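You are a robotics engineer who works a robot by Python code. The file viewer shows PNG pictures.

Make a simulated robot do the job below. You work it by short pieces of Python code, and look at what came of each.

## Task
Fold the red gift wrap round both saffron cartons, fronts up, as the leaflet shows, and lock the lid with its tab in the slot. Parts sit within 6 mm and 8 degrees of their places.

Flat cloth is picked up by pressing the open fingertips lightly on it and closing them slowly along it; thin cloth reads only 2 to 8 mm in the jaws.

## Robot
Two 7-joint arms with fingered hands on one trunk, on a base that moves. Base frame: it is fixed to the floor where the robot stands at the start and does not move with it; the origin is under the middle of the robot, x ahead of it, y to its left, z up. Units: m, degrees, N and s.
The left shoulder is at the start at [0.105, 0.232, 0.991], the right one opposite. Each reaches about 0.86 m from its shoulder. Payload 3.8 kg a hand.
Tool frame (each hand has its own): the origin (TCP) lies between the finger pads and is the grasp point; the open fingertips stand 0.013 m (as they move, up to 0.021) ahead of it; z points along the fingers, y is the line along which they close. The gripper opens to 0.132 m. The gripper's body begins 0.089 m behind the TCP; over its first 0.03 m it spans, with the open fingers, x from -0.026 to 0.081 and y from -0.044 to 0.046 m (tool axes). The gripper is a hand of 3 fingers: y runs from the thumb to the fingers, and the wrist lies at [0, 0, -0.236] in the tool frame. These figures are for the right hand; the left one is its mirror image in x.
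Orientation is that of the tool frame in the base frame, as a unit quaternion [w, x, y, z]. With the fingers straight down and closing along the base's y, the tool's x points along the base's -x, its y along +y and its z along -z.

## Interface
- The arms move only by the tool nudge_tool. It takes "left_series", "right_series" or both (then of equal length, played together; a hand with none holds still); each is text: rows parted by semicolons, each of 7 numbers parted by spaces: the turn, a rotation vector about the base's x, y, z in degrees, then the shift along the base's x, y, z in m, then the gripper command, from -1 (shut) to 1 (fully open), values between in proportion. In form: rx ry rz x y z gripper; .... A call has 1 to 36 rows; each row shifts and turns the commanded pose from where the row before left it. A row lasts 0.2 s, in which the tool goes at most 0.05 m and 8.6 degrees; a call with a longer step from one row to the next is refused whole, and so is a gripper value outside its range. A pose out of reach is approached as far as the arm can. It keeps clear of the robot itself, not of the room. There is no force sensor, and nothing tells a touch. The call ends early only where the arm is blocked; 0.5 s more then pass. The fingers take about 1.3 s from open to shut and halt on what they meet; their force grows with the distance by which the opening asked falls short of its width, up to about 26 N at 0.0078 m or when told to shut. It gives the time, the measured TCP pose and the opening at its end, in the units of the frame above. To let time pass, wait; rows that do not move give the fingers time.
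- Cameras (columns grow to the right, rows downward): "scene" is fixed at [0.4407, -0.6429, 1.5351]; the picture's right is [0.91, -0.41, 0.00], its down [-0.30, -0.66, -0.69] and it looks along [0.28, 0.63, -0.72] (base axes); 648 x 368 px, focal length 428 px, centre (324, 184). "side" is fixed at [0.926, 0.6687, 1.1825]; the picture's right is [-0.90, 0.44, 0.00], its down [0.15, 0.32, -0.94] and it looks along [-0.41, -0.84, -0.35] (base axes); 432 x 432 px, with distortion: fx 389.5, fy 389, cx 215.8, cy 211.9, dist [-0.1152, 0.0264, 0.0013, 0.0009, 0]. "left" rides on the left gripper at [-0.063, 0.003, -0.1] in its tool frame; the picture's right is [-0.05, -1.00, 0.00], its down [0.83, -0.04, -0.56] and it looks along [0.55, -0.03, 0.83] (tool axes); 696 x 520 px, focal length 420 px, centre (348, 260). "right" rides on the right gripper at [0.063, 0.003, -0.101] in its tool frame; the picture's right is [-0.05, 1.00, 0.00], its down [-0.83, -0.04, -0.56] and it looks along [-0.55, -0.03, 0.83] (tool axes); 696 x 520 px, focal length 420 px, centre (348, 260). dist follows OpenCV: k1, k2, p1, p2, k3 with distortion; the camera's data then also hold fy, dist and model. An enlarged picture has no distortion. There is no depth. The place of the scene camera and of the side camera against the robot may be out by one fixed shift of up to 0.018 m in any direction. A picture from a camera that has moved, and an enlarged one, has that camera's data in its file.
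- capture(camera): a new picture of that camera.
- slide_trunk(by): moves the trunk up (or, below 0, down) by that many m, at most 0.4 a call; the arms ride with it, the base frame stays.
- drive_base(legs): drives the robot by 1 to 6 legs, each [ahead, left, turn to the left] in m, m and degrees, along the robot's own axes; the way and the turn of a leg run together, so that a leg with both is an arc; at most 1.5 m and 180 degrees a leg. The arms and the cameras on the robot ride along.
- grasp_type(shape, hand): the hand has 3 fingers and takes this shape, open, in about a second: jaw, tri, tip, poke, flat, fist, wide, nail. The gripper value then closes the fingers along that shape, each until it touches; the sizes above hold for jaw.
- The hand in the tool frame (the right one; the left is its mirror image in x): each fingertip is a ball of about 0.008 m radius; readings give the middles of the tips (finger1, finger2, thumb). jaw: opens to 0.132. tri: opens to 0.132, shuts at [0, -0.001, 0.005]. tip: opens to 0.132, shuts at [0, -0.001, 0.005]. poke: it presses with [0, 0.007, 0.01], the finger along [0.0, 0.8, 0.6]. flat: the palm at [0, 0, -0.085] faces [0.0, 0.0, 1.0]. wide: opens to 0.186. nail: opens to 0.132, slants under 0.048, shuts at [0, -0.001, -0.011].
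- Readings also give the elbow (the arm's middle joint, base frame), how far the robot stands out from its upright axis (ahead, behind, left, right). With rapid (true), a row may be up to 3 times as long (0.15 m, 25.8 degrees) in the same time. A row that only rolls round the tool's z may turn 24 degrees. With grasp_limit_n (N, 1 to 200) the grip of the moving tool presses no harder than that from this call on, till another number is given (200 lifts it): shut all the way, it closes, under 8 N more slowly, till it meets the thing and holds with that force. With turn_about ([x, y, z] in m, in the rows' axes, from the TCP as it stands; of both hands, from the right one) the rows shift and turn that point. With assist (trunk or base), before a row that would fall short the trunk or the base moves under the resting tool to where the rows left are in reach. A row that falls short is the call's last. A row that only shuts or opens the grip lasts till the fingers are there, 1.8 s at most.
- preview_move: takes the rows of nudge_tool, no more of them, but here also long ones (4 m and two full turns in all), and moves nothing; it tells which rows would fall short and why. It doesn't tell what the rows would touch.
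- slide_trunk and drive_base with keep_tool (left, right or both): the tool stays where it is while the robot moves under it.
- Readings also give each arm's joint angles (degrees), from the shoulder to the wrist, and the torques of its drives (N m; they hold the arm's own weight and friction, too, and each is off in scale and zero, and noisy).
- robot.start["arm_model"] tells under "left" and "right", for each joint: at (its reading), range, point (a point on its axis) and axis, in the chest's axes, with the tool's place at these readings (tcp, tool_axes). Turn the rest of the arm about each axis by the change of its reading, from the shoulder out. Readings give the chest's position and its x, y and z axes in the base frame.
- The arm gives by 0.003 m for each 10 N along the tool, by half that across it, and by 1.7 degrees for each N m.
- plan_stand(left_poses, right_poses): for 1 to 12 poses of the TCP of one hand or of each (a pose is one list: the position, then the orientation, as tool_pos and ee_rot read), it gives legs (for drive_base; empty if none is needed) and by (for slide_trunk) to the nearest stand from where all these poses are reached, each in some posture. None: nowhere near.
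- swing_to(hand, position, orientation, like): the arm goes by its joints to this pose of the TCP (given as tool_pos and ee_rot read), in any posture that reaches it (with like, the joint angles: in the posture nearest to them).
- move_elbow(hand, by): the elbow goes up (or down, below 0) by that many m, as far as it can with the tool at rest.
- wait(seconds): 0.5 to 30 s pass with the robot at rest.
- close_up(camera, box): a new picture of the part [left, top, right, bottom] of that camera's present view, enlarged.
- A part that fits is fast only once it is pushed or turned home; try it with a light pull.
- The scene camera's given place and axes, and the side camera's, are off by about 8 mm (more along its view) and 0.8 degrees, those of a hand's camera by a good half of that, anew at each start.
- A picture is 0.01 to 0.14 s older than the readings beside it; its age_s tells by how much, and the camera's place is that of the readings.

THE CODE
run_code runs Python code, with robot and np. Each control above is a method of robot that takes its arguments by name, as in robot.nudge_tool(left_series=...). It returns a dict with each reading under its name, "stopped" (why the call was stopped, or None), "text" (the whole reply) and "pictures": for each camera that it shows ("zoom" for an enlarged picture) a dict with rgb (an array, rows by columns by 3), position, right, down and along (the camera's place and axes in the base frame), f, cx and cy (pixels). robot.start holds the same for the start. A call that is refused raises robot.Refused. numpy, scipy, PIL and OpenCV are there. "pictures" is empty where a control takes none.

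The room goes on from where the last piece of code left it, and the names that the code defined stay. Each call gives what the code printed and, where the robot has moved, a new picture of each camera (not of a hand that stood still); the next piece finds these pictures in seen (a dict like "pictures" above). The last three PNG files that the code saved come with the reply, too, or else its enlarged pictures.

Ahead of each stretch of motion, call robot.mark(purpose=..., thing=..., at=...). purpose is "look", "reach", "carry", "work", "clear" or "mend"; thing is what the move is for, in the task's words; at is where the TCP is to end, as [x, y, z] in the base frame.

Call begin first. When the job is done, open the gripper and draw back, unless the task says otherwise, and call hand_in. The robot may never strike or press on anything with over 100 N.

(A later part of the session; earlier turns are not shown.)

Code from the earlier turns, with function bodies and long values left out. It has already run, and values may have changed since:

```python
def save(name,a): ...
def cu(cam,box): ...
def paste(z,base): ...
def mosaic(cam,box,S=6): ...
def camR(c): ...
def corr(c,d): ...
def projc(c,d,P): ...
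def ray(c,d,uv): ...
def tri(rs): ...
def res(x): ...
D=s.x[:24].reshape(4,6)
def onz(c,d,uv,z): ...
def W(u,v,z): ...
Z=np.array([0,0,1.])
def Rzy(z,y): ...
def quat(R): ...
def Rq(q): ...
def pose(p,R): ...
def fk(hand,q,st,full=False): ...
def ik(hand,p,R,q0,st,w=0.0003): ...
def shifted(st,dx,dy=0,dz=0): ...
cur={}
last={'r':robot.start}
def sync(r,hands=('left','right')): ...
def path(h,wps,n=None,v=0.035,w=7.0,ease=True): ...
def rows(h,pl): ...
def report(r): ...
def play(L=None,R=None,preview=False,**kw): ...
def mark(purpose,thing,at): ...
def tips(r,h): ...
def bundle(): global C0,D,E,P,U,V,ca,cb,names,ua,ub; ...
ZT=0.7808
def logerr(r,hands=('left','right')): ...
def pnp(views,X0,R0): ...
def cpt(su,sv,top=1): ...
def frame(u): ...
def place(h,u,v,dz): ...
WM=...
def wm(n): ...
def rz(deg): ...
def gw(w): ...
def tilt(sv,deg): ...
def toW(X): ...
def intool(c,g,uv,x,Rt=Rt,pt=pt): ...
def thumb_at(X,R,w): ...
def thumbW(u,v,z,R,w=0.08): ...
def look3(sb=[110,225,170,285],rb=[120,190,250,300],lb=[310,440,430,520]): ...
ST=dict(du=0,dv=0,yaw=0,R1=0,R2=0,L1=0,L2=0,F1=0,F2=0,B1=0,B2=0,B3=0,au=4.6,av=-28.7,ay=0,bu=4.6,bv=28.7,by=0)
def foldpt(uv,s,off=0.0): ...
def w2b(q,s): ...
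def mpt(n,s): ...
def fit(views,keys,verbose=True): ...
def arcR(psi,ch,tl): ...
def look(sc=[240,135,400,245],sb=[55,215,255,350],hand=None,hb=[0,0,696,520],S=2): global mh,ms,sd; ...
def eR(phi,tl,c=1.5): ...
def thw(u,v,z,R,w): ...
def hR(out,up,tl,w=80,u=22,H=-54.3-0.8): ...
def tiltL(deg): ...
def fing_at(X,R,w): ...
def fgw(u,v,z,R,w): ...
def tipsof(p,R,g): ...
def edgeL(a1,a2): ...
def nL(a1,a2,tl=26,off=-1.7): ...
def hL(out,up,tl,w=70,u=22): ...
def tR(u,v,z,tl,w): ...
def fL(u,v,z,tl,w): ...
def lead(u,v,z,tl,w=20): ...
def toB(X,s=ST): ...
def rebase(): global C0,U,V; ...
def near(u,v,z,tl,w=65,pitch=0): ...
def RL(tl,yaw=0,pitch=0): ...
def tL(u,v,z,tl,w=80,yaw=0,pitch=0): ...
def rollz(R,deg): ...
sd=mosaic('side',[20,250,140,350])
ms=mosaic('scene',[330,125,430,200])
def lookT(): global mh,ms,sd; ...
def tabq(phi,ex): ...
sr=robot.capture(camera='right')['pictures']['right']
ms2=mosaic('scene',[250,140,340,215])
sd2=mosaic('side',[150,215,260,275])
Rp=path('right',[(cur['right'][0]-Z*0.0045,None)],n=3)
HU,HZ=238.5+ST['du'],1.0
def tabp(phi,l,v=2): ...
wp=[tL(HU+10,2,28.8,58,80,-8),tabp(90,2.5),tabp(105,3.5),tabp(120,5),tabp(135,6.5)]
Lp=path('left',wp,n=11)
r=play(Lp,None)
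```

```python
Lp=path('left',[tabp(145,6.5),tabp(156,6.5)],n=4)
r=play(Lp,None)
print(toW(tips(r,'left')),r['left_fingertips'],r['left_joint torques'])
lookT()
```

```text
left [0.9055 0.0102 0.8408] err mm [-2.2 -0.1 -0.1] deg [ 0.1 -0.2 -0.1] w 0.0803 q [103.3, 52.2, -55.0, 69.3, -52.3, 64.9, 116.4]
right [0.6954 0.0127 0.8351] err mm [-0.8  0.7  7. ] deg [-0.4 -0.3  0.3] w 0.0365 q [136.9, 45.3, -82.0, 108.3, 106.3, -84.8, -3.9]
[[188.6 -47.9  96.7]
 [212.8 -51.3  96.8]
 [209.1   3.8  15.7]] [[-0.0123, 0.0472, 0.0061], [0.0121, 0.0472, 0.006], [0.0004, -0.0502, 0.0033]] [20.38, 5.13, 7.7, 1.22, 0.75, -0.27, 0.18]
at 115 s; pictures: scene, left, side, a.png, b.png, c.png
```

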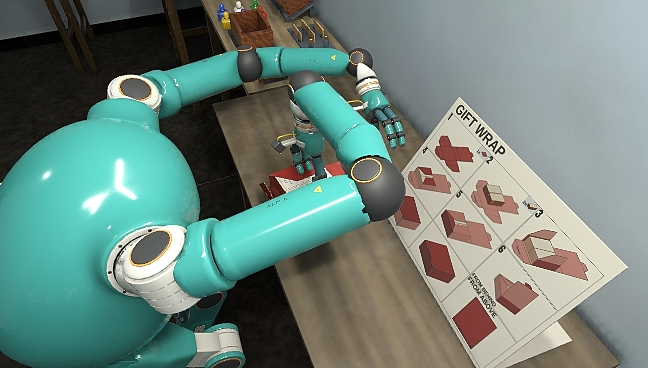

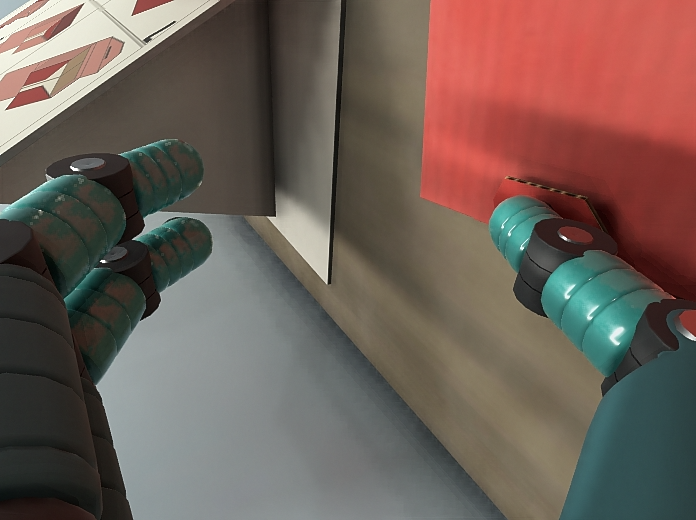

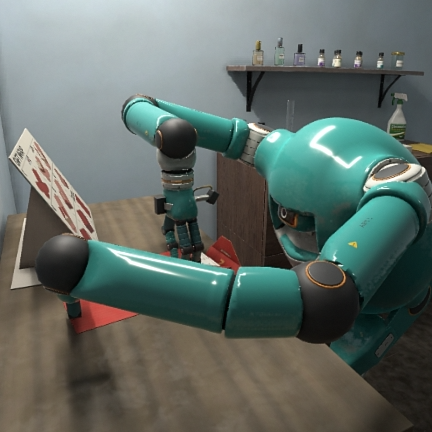

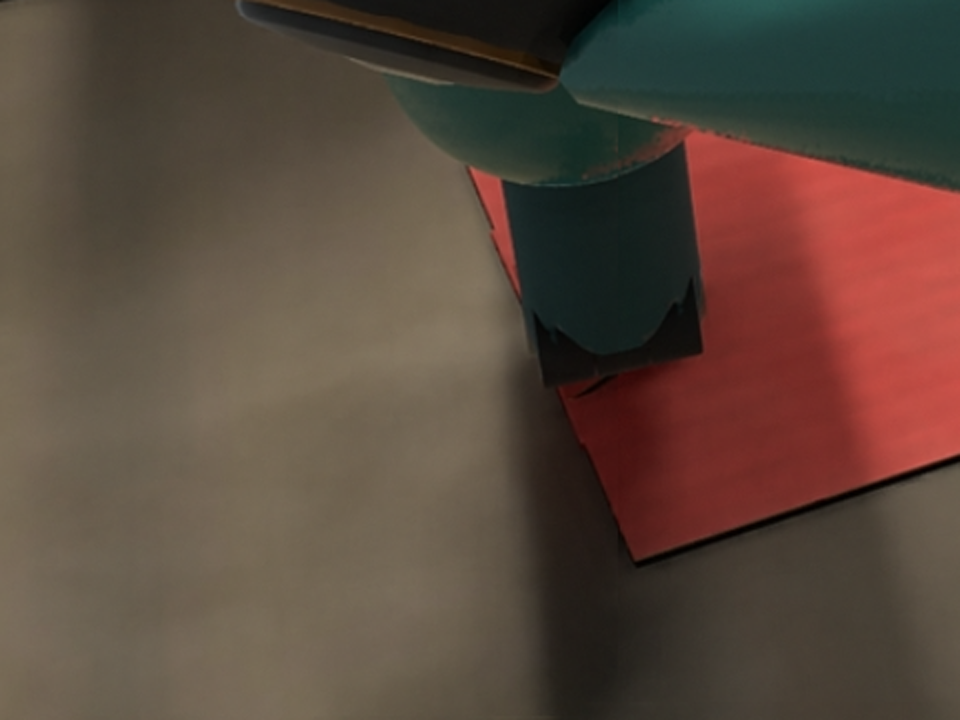

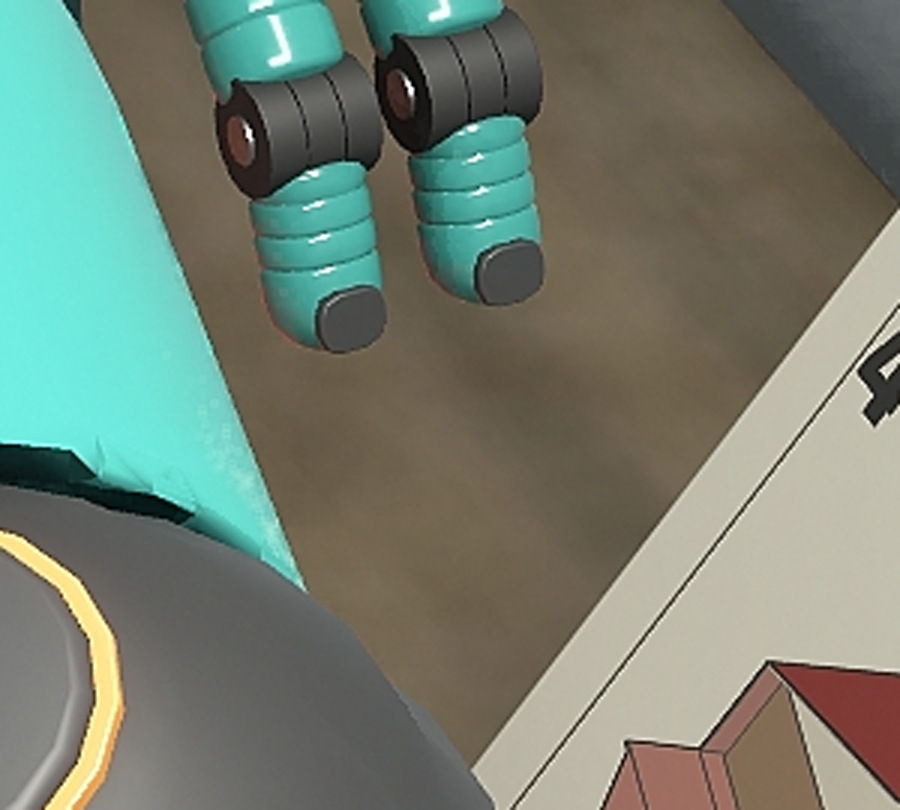

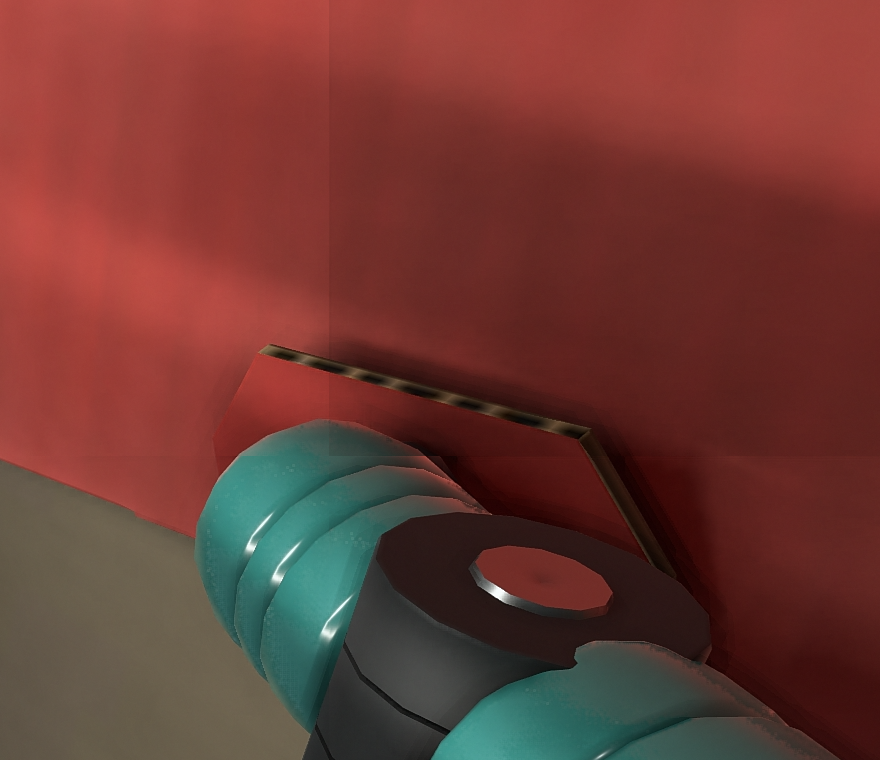

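```python
ST.update(B3=155,B1=0)
fit([(sd,1,dict(lidL=(318,281),t0L=(285,198))),(mh,3,dict(tR=(268,344),tL=(590,427)))],['du','dv','B3'])
print(projc(sd,D[1],np.array([mpt('t0L',ST),mpt('t1L',ST)]))*2)
Lp=path('left',[tabp(165,6.5),tabp(175,6.5)],n=4)
r=play(Lp,None)
print(toW(tips(r,'left')),r['left_fingertips'],r['left_joint torques'])
lookT()
```

```text
{'du': -18.8, 'dv': 0.1, 'B3': 164.3} rms 1.5
{'t0L': [-1, 4]}
{'tL': [-5, -4]}
[[568.1511 403.6224]
 [650.2896 365.0131]]
left [0.9049 0.0096 0.8378] err mm [-1.4 -0.6  1.8] deg [ 0.1 -0.1 -0.2] w 0.0802 q [102.8, 52.2, -55.0, 69.7, -52.4, 64.6, 116.2]
right [0.6954 0.0127 0.8351] err mm [-0.8  0.7  7. ] deg [-0.4 -0.3  0.3] w 0.0365 q [136.9, 45.3, -82.0, 108.3, 106.3, -84.8, -4.0]
[[188.  -48.5  93.7]
 [212.2 -51.9  93.8]
 [207.7   2.1  13.9]] [[-0.0123, 0.0472, 0.0061], [0.0121, 0.0472, 0.006], [-0.0001, -0.0485, 0.0037]] [20.77, 4.77, 7.28, 0.89, 0.71, -0.23, 0.15]
at 116 s; pictures: scene, left, side, a.png, b.png, c.png
```

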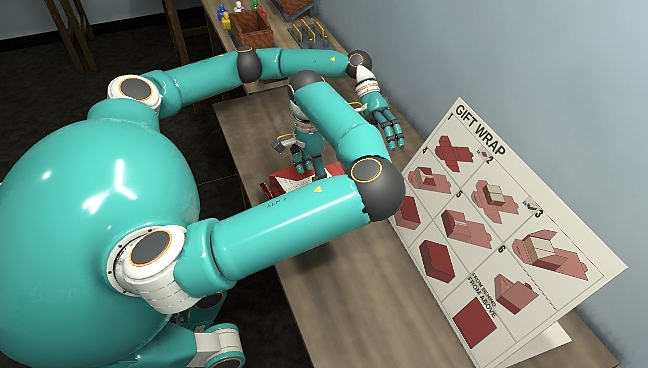

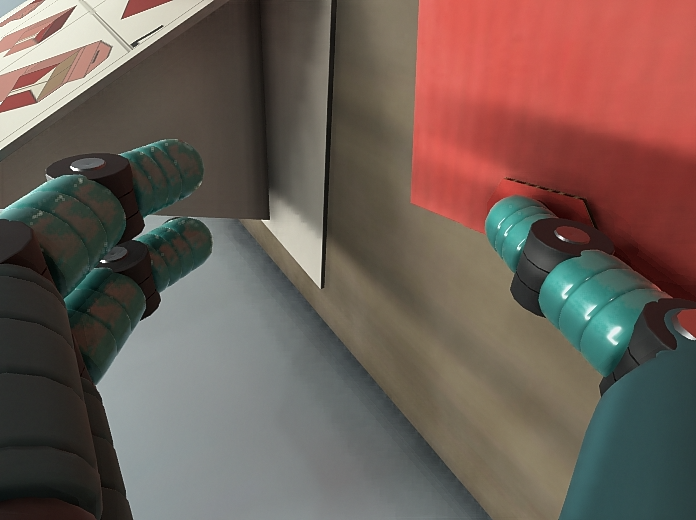

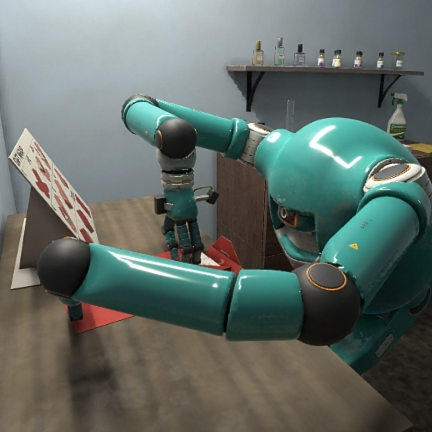

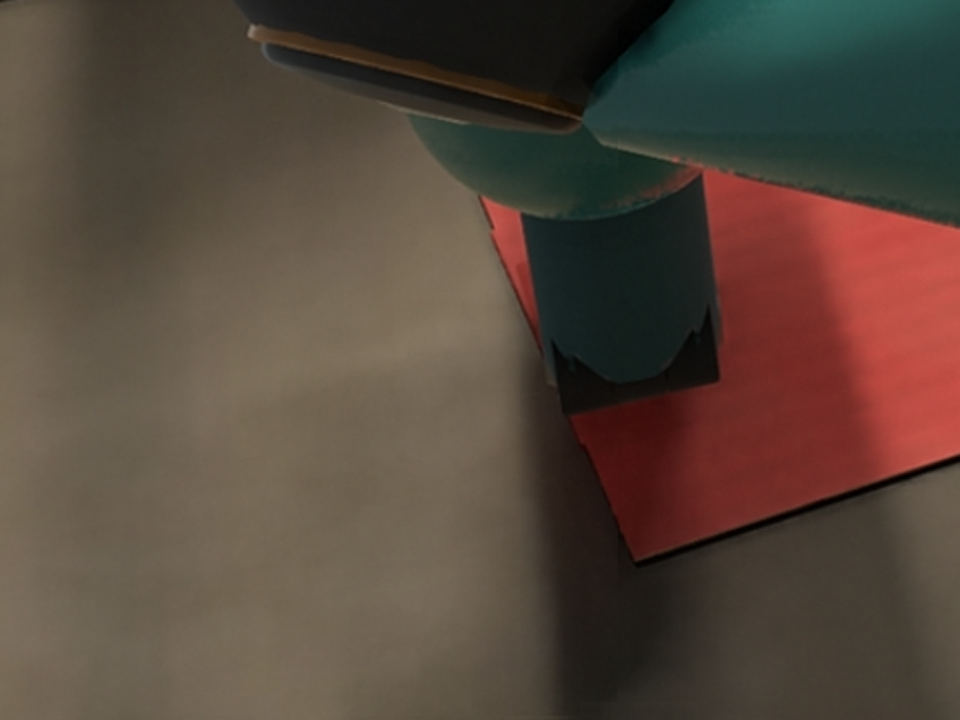

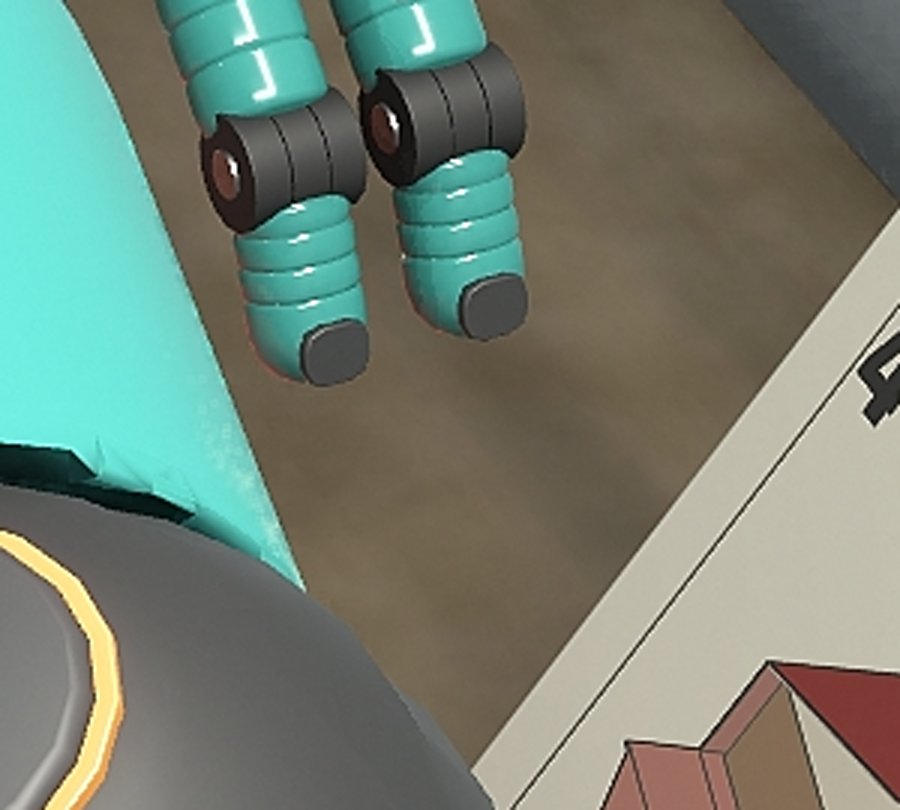

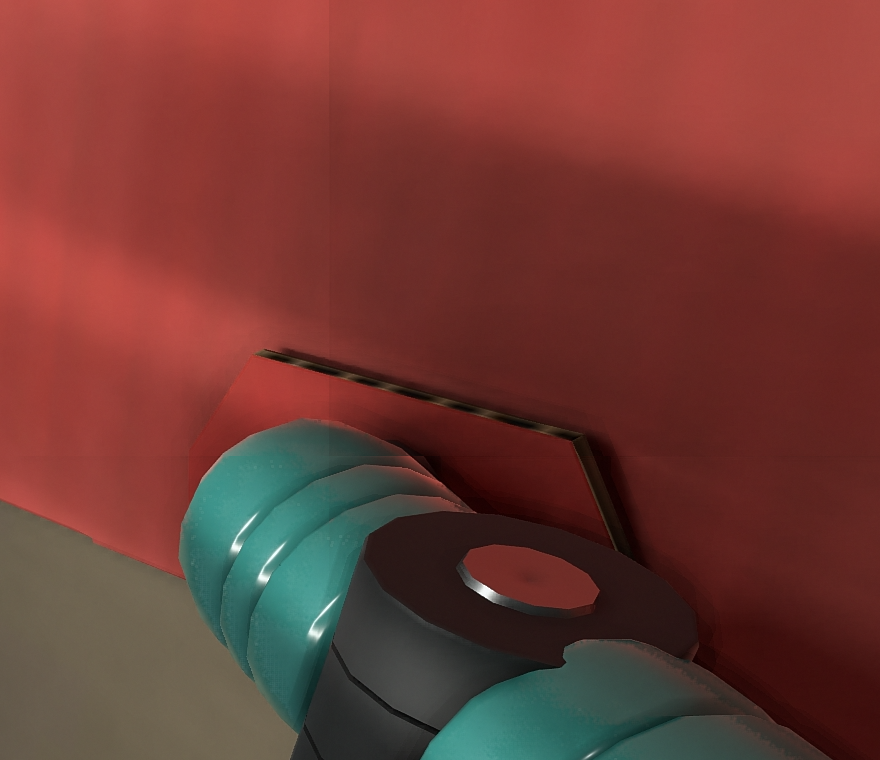

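```python
Lp=path('left',[tL(HU-5,2,20,58,80,-8),tL(HU+6,2,19,58,80,-8),tL(HU+14,2,12,58,80,-8)],n=7)
mark('work','tab of the gift wrap',Lp[-1][0])
r=play(Lp,None)
print(toW(tips(r,'left')))
lookT()
```

```text
left [0.9293 0.0116 0.8374] err mm [-1.8 -0.9  0.8] deg [-0.1 -0.  -0.3] w 0.0801 q [105.2, 48.2, -55.0, 59.6, -51.7, 68.8, 112.0]
right [0.6954 0.0127 0.8351] err mm [-0.8  0.7  7. ] deg [-0.4 -0.3  0.3] w 0.0365 q [136.9, 45.3, -82.0, 108.3, 106.3, -84.8, -4.0]
[[212.5 -48.7  93.4]
 [236.6 -52.1  93.5]
 [232.2   1.7  13.5]]
at 118 s; pictures: scene, left, side, a.png, b.png, c.png
```

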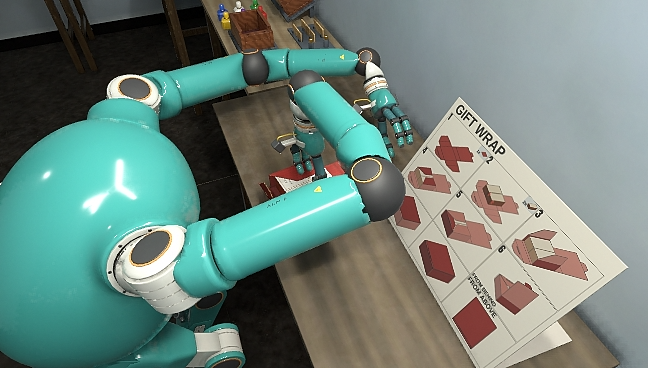

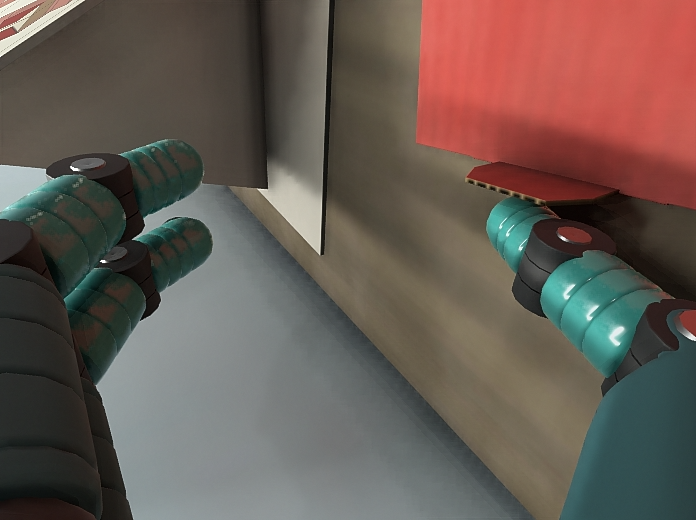

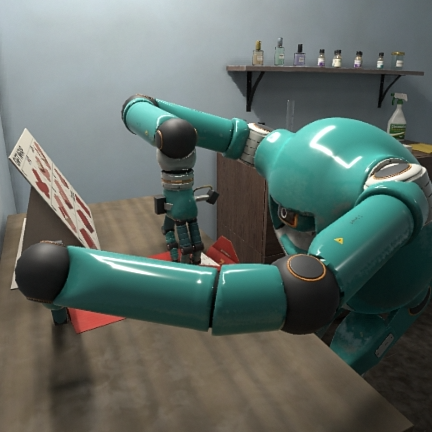

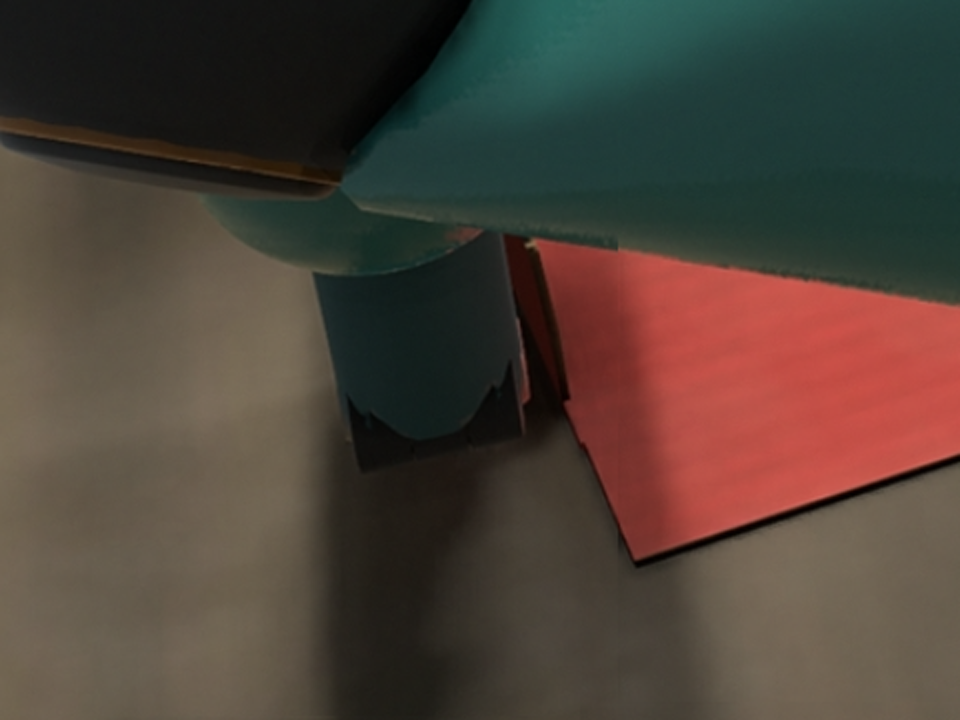

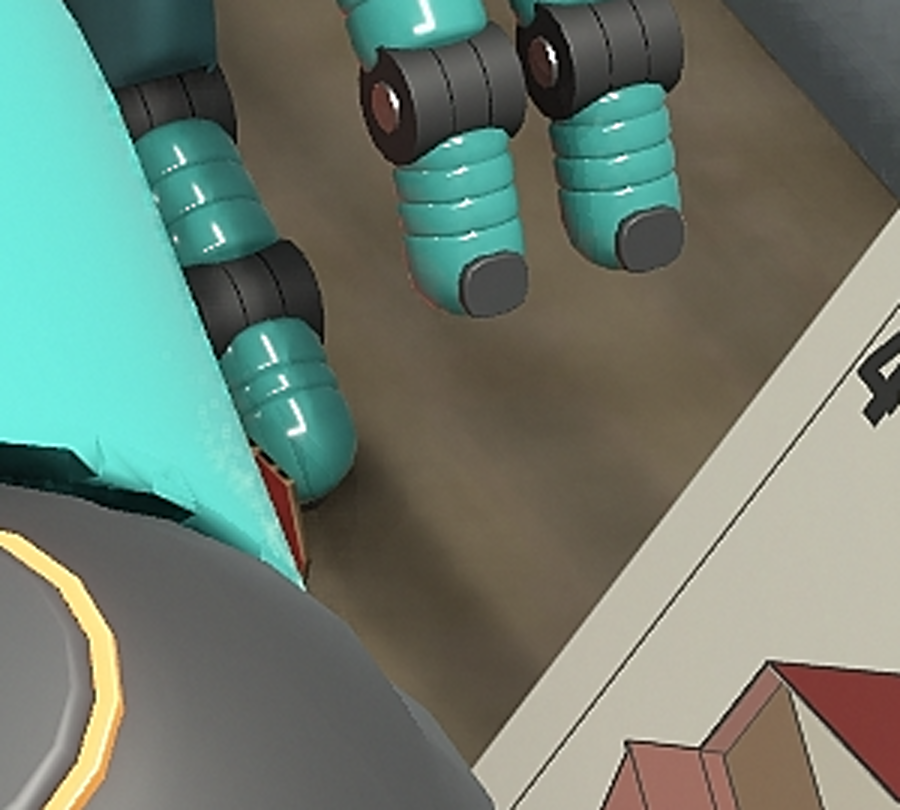

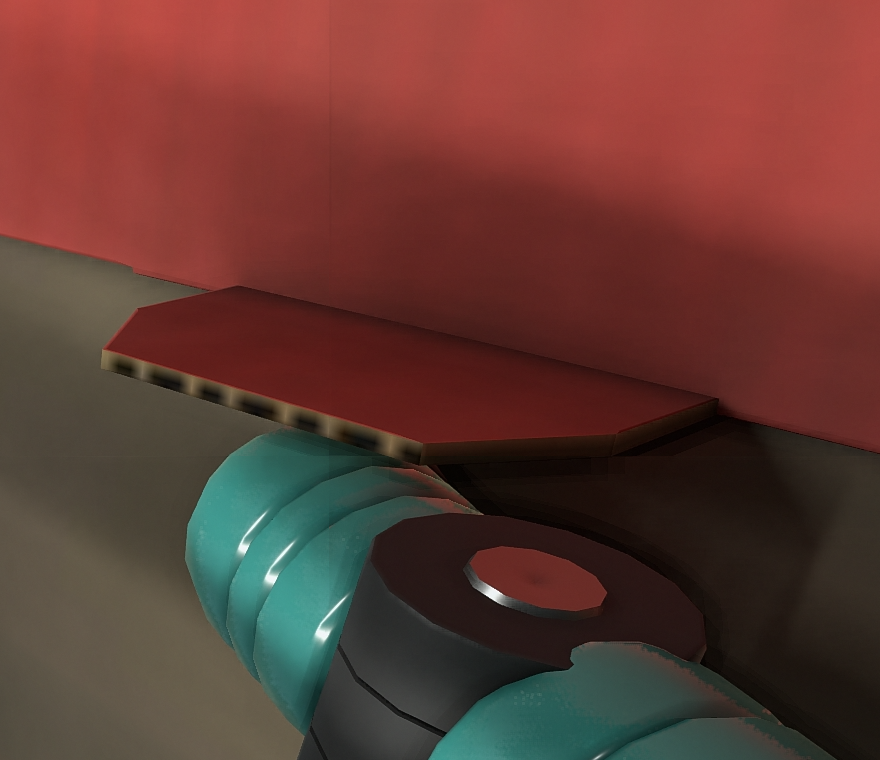

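```python
print({k:v for k,v in WM.items()})
ms=mosaic('scene',[220,100,460,260],S=4); save('a.png',ms['rgb'])
sd=mosaic('side',[0,190,260,370],S=4); save('b.png',sd['rgb'])
ml=robot.capture(camera='left')['pictures']['left']; mr=robot.capture(camera='right')['pictures']['right']
save('c.png',np.hstack([ml['rgb'],mr['rgb']]))
```

```text
{'FR': (-66.1, -60.3), 'FL': (-66.1, 60.3), 'BR': (66.1, -60.3), 'BL': (66.1, 60.3), 'LtB': (57.8, 152), 'LtF': (-13.6, 152), 'RtB': (57.8, -152), 'RtF': (-13.6, -152), 'LwF': (-65.7, 101.8), 'LwB': (65.5, 101.8), 'RwF': (-65.7, -101.8), 'RwB': (65.5, -101.8), 'FwL': (-109.3, 60), 'FwR': (-109.3, -60), 'FtL': (-148.9, 17), 'FtR': (-148.9, -17), 'lidL': (238.3, 59.8), 'lidR': (238.3, -59.8), 'tL': (260.5, 13), 'tR': (260.5, -13), 'sLi': (-114, 20.4), 'sRi': (-114, -20.4), 'sLo': (-117.8, 20.4), 'sRo': (-117.8, -20.4), 'BwL': (111.7, 59.8), 'BwR': (111.7, -59.8), 't0L': (238.5, 19), 't0R': (238.5, -19), 't1L': (250.3, 19), 't1R': (250.3, -19)}
at 118 s; pictures: a.png, b.png, c.png
```

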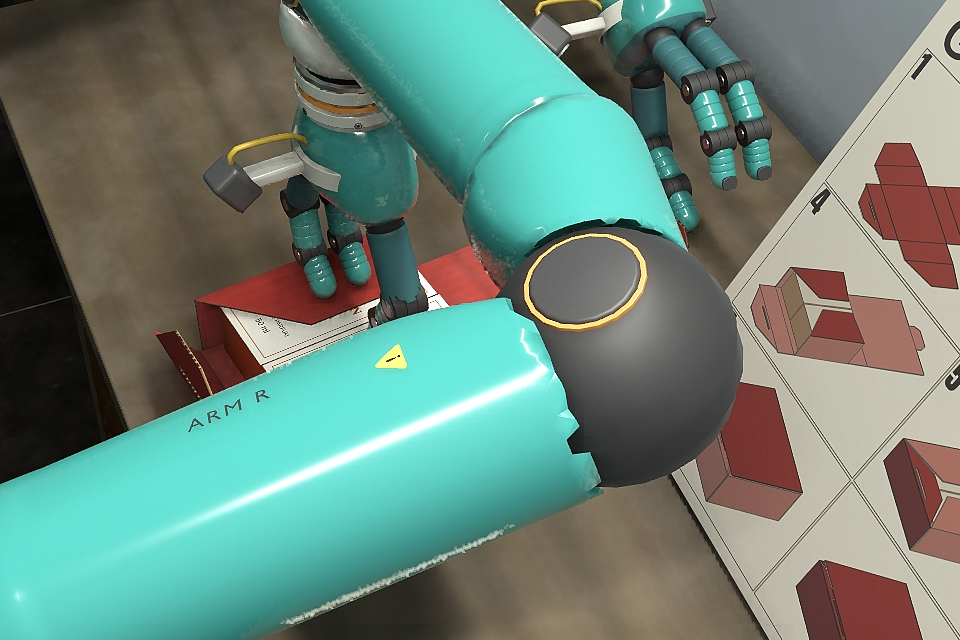

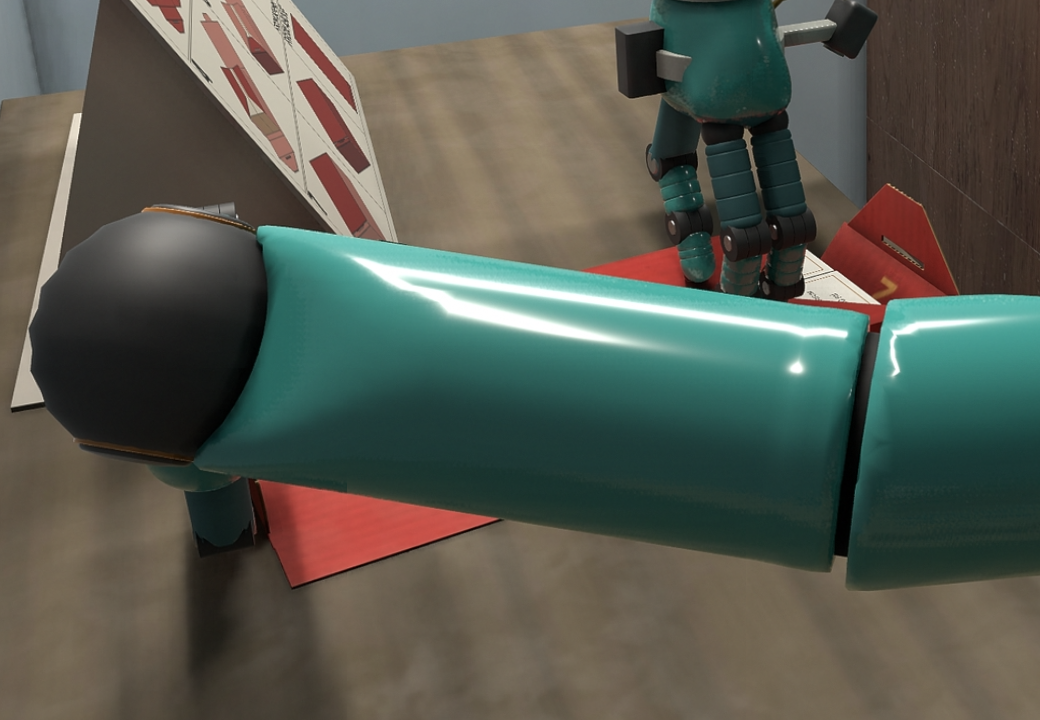

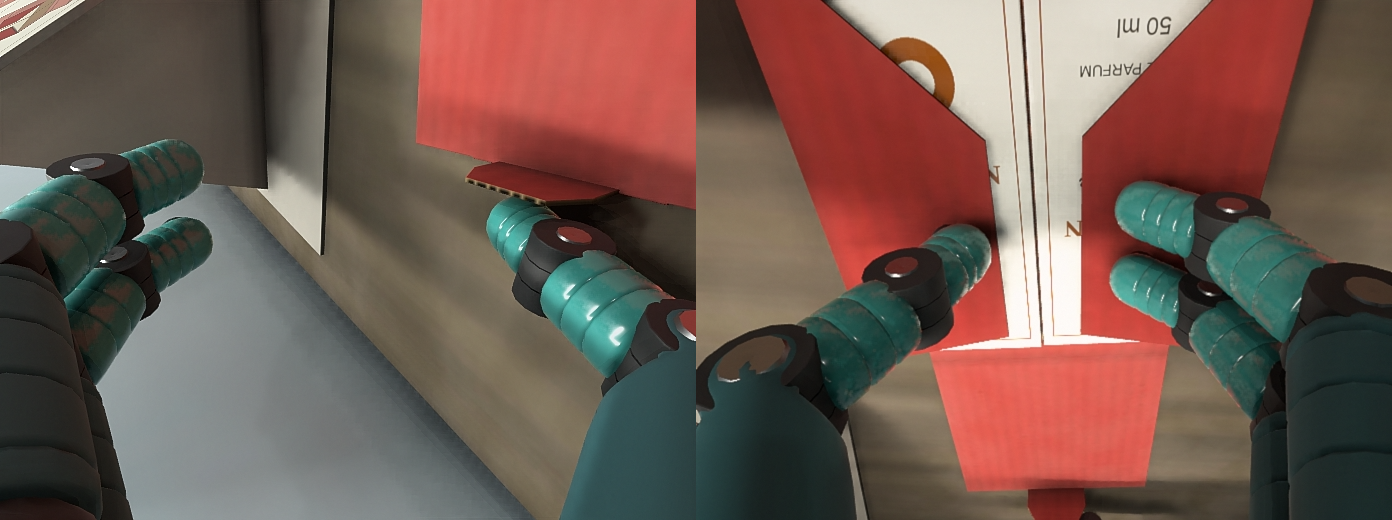

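```python
mh=mosaic('left',[400,90,696,300],S=4); save('c.png',mh['rgb'])
mr=mosaic('right',[200,300,560,520],S=3); save('b.png',mr['rgb'])
print(last['r']['text'])
```

```text
t: 117.5
left_tool_pos: [0.9293, 0.0116, 0.8374]
left_ee_rot: [0.485, 0.874, -0.022, -0.012]
left_gripper_width: 0.0801
left_shape: jaw
left_fingertips: [[-0.0123, 0.0472, 0.0061], [0.0121, 0.0472, 0.006], [-0.0001, -0.0485, 0.0037]]
left_joint angles: [105.2, 48.2, -55.0, 59.6, -51.7, 68.8, 112.0]
left_joint torques: [22.41, 4.59, 7.01, 1.07, 0.71, -0.34, 0.13]
left_elbow: [0.6749, 0.3479, 0.9356]
right_tool_pos: [0.6954, 0.0127, 0.8351]
right_ee_rot: [0.002, -0.052, 0.999, 0.005]
right_gripper_width: 0.0365
right_shape: jaw
right_fingertips: [[0.0125, 0.025, 0.0055], [-0.0121, 0.0248, 0.0048], [0.0005, -0.0265, 0.0031]]
right_joint angles: [136.9, 45.3, -82.0, 108.3, 106.3, -84.8, -4.0]
right_joint torques: [10.98, 1.71, 3.93, -0.74, -0.03, 0.64, 0.1]
right_elbow: [0.6764, -0.2889, 1.0885]
left joints allow a turn about the tool's z of: [290.0, -100.0]
trunk travel left (down, up): [-0.28, 0.202]
robot x, y, heading: [0.2659, 0.0007, 0.1]
stands out: [0.721, 0.294, 0.422, 0.34]
chest position: [0.3244, -0.0006, 0.9826]
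chest axes: [[0.8324, -0.0004, -0.5541], [0.0005, 1.0, 0.0], [0.5541, -0.0003, 0.8324]]
at 118 s; pictures: c.png, b.png
```

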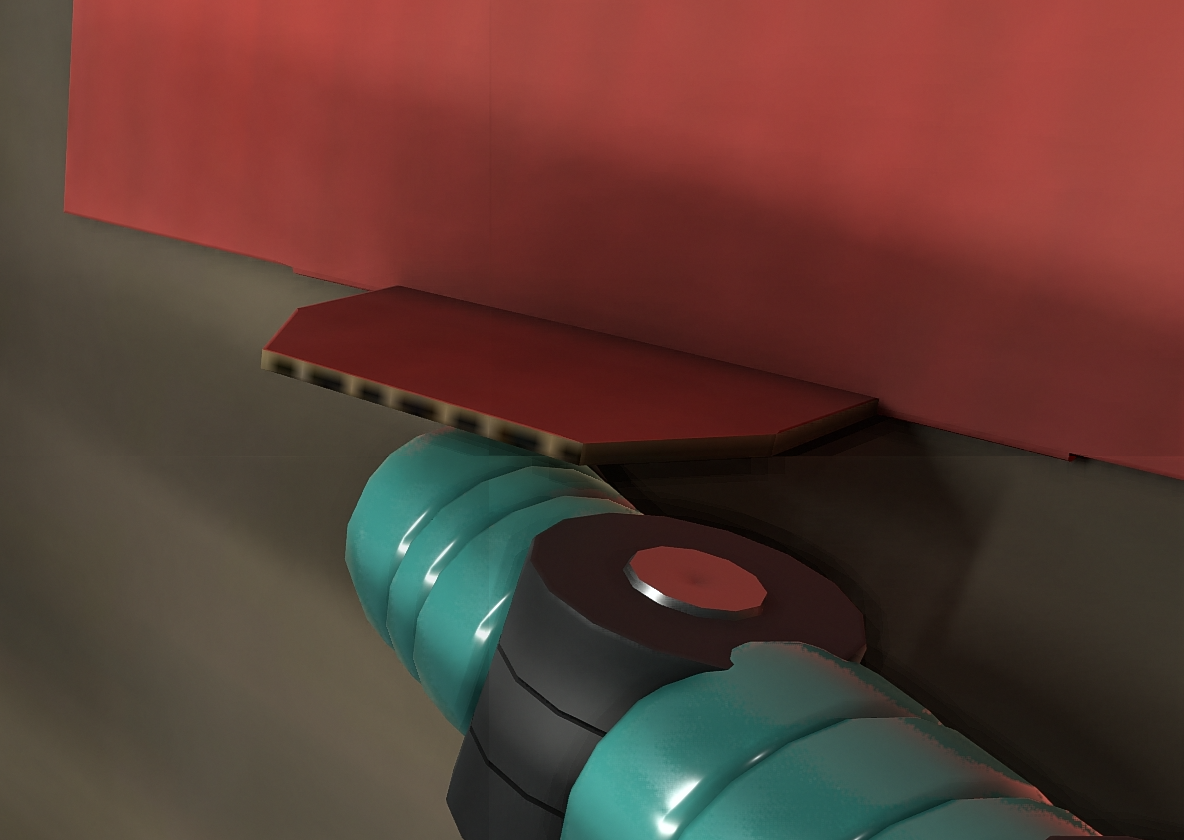

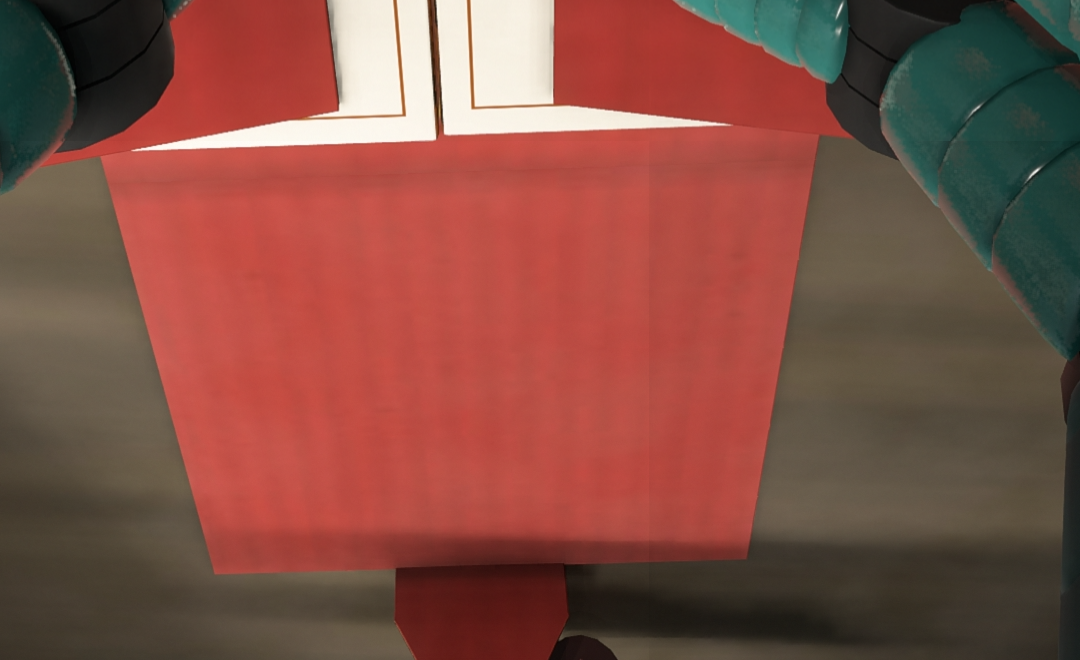

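```python
ST0=dict(ST)
ST['B3']=80
fit([(mh,3,dict(tR=(263,349),tL=(583,443),t0R=(398,286),t0L=(878,399),lidR=(65,210),t1R=(298,308),t1L=(776,433)))],['du','dv','yaw','B3','B1'])
print(toW(tips(last['r'],'left')))
print({n:toW(mpt(n,ST)) for n in ['tR','tL','t0R','t0L']})
S1=dict(ST); ST.update(ST0); ST['B3']=S1['B3']
fit([(mr,2,dict(lidR=(215,574),lidL=(747,558),t0R=(397,568),t0L=(564,564),t1R=(395,622),t1L=(568,617)))],['du','dv','B3'])
ST.update(ST0); ST['B3']=S1['B3']
```

```text
{'du': -18.5, 'dv': -0.5, 'yaw': 0.3, 'B3': 88.4, 'B1': -0.1} rms 0.27
{}
[[212.5 -48.7  93.4]
 [236.6 -52.1  93.5]
 [232.2   1.7  13.5]]
{'tR': array([[220.1, -12.2,  22.2]]), 'tL': array([[220. ,  13.8,  22.2]]), 't0R': array([[220.1, -18.2,   0.8]]), 't0L': array([[219.9,  19.8,   0.8]])}
{'du': -19.3, 'dv': 0.3, 'B3': 84.4} rms 0.19
{}
at 118 s; pictures: none, as the robot has not moved
```

```python
sd=mosaic('side',[120,120,260,280],S=6); save('b.png',sd['rgb'])
ms=mosaic('scene',[250,20,430,190],S=5); save('a.png',ms['rgb'])
def cap(c,g,h,px,x):
    p,v=ray(c,D[g],px); r=last['r']; R=Rq(r[h+'_ee_rot']); P=np.array(r[h+'_tool_pos'])
    p=R.T@(p-P); v=R.T@v; return np.round(1000*(p+v*(x-p[0])/v[0]),1)
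ml=robot.capture(camera='left')['pictures']['left']; mr=robot.capture(camera='right')['pictures']['right']
for x in (0.009,0.011):
    print('L80 th',cap(ml,3,'left',(575,236),-x),cap(ml,3,'left',(700,322),-x),'f',cap(ml,3,'left',(87,163),-x-.012),cap(ml,3,'left',(113,254),-x+.012))
    print('R36 th',cap(mr,2,'right',(204,267),x),cap(mr,2,'right',(52,355),x),'f',cap(mr,2,'right',(537,205),x+.012),cap(mr,2,'right',(514,290),x-.012),cap(mr,2,'right',(689,290),x+.012))
sA=robot.capture(camera='scene')['pictures']['scene']; sB=robot.capture(camera='side')['pictures']['side']
o=np.zeros((432,648+432,3),np.uint8); o[:368,:648]=sA['rgb']; o[:,648:]=sB['rgb']; save('c.png',o)
```

```text
L80 th [ -9.  -51.9 -17.5] [ -9.  -61.1 -46.5] f [-21.   56.9 -16.8] [  3.   58.3 -15.3]
R36 th [  9.  -34.9 -15.3] [  9.  -55.2 -42.6] f [ 21.   41.3 -13.8] [ -3.   40.6 -13. ] [ 21.   53.3 -44.8]
L80 th [-11.  -49.5 -21.1] [-11.  -58.4 -48.8] f [-23.   53.9 -21.6] [  1.   56.5 -18.3]
R36 th [ 11.  -33.5 -18.3] [ 11.  -53.1 -44.5] f [ 23.   39.4 -17.7] [ -1.   39.4 -15.5] [ 23.   50.9 -47.3]
at 118 s; pictures: b.png, a.png, c.png
```

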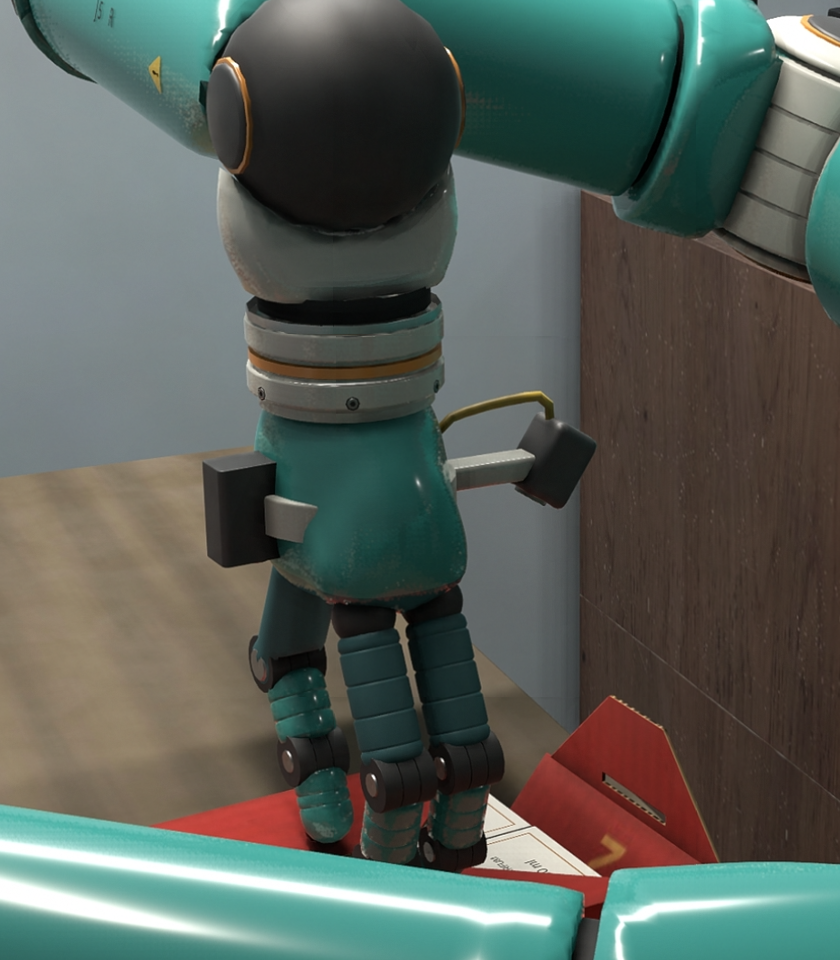

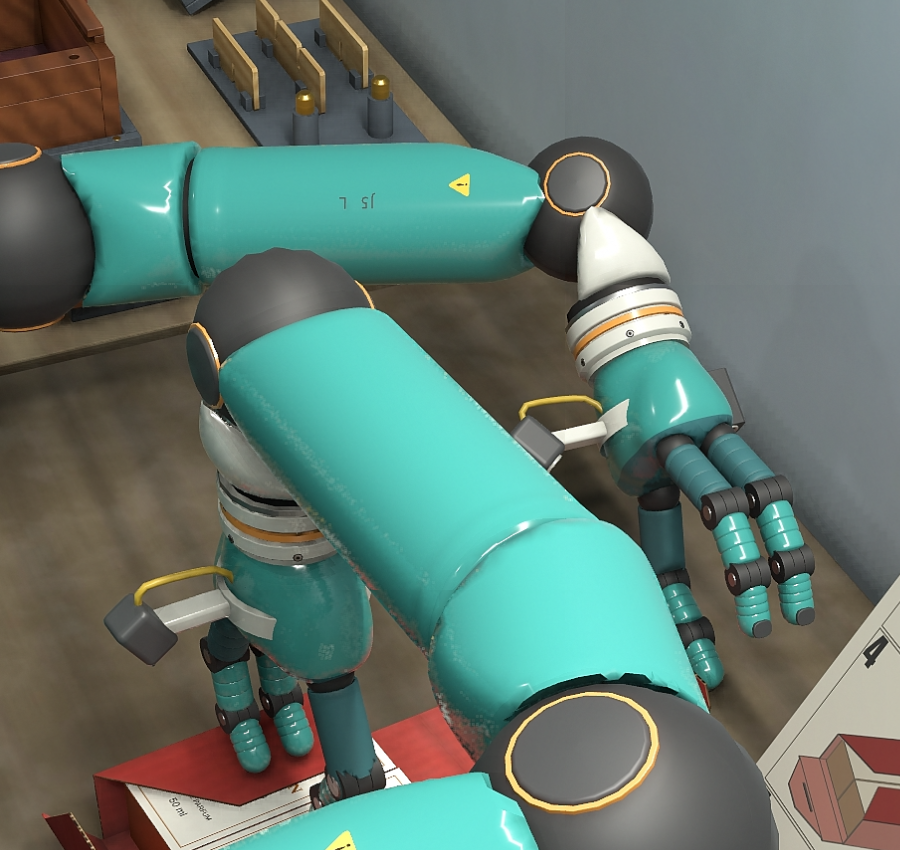

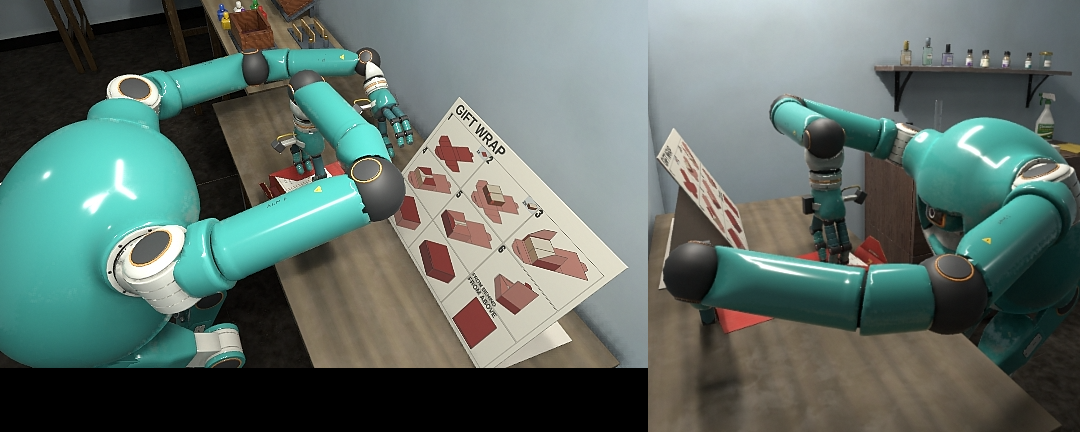

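```python
ST.update(du=-18.8,dv=0.0,yaw=0.3); rebase()
print('dark box',cap(sd,1,'right',(240,508),-0.04),cap(sd,1,'right',(240,508),-0.045),cap(sd,1,'right',(240,508),-0.05))
print('R tips',toW(tips(last['r'],'right')),'L tips',toW(tips(last['r'],'left')),'cmd',toW(tipsof(*cur['left'])))
from scipy.optimize import fsolve
rad=np.radians
def chain(B1,B2,B3):
    a1=rad(B1);a2=rad(B1+B2);a3=rad(B1+B2+B3)
    P1=np.array([66.1,0.55]);P2=P1+45.6*np.array([np.cos(a1),np.sin(a1)]);P3=P2+126.8*np.array([np.cos(a2),np.sin(a2)])
    return P1,P2,P3,np.array([np.cos(a3),np.sin(a3)]),np.array([np.cos(a2),np.sin(a2)])
def Mk(th,k=0.1): return k*rad(th if th<10 else 0.5*th+5)*1000
cr=lambda a,b:a[0]*b[1]-a[1]*b[0]
def res(B1,B2,B3,N,T,k3,h0=11):
    P1,P2,P3,t,e=chain(B1,B2,B3); h=h0-8.3*rad(B1+B2+B3-88); nin=np.array([-t[1],t[0]])
    Cc=P3+t*h-nin*0.55; F=N*nin+T*t; g=0.06
    Gm=(P2+P3)/2
    return [cr(Cc-P1,F)-g*(Gm-P1)[0]-Mk(B1),cr(Cc-P2,F)-g*(Gm-P2)[0]-Mk(B2),cr(Cc-P3,F)-k3*1000*rad(B3-88)],Cc-nin*8.3,h
for k3 in (0.032,0.1):
    print('k3',k3)
    for th in (2,10,20,30,40,50,60):
        def f(x): return res(x[0],th-x[0],x[1],x[2],0.55*x[2],k3)[0]
        x=fsolve(f,[th*.6,95,1]); _,P,h=res(x[0],th-x[0],x[1],x[2],.55*x[2],k3)
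        def f2(x): return res(x[0],th-x[0],x[1],x[2],0.8*x[2],k3)[0]
        x2=fsolve(f2,[th*.6,95,1]); _,P2,h2=res(x2[0],th-x2[0],x2[1],x2[2],.8*x2[2],k3)
        def f3(x): return res(x[0],th-x[0],x[1],x[2],0.35*x[2],k3)[0]
        x3=fsolve(f3,[th*.6,95,1]); _,P3,h3=res(x3[0],th-x3[0],x3[1],x3[2],.35*x3[2],k3)
        print(th,np.round(x,1),np.round(P,1),round(h,1),'r',np.round([np.linalg.norm(p-[66.1,0]) for p in (P3,P,P2)],1),np.round(x3,1),np.round(P3,1))
```

```text
frame [0.6807 0.0086 0.7819] 5.7440686126811435
dark box [ -40.     7.3 -123.4] [ -45.    18.8 -127.6] [ -50.    30.4 -131.7]
R tips [[  2.5  27.6  49. ]
 [ 27.1  27.5  49.8]
 [ 14.7 -23.9  50.9]] L tips [[231.  -49.9  93.4]
 [255.1 -53.4  93.5]
 [251.    0.4  13.5]] cmd [[257.1 -52.2  93.8]
 [233.4 -48.8  93.8]
 [252.7   0.5  12.3]]
k3 0.032
2 [ 0.7 89.4  0.1] [247.   16.3] 10.5 r [181.5 181.6 181.7] [ 0.7 90.1  0.1] [246.9  16.2]
10 [ 5.1 90.7  0.2] [243.4  37.3] 9.2 r [180.9 181.2 181.3] [ 5.  92.2  0.3] [243.2  37.1]
20 [10.6 91.8  0.3] [235.5  62.6] 7.5 r [180.1 180.6 180.8] [ 9.7 94.8  0.5] [235.3  61.7]
30 [15.7 91.9  0.3] [224.1  86.1] 6.1 r [178.8 180.  180.2] [11.8 95.7  0.7] [224.5  83. ]
40 [20.1 91.6  0.4] [209.6 107.1] 4.7 r [175.6 179.  179.4] [ 9.1 96.5  1.1] [211.5  98.5]
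50 [24.  91.1  0.5] [192.2 125.2] 3.3 r [171.1 177.7 178.4] [ 6.4 95.2  1.4] [195.7 111.6]
60 [27.5 90.2  0.5] [172.6 140.1] 2.0 r [166.8 176.  177. ] [ 6.6 92.6  1.4] [177.4 124.3]
k3 0.1
2 [ 0.7 88.4  0.1] [247.2  16.3] 10.6 r [181.8 181.8 181.8] [ 0.7 88.6  0.1] [247.1  16.2]
10 [ 5.2 88.8  0.1] [243.7  37.3] 9.4 r [181.4 181.5 181.5] [ 5.  89.2  0.2] [243.6  37.2]
20 [10.7 89.2  0.2] [235.8  62.8] 7.9 r [180.8 181.  181. ] [10.2 89.8  0.4] [235.8  62.4]
30 [16.  89.2  0.3] [224.3  86.5] 6.5 r [179.9 180.3 180.5] [14.4 89.9  0.5] [224.6  85.2]
40 [20.5 89.1  0.4] [209.6 107.5] 5.0 r [178.6 179.3 179.6] [17.6 89.8  0.6] [210.3 105.3]
50 [24.6 89.   0.4] [192.2 125.7] 3.6 r [176.4 178.  178.5] [19.5 89.6  0.8] [193.6 121.9]
60 [28.1 88.7  0.5] [172.4 140.6] 2.2 r [172.8 176.3 177.1] [19.  89.3  1. ] [175.3 133.9]
at 118 s; pictures: none, as the robot has not moved
```

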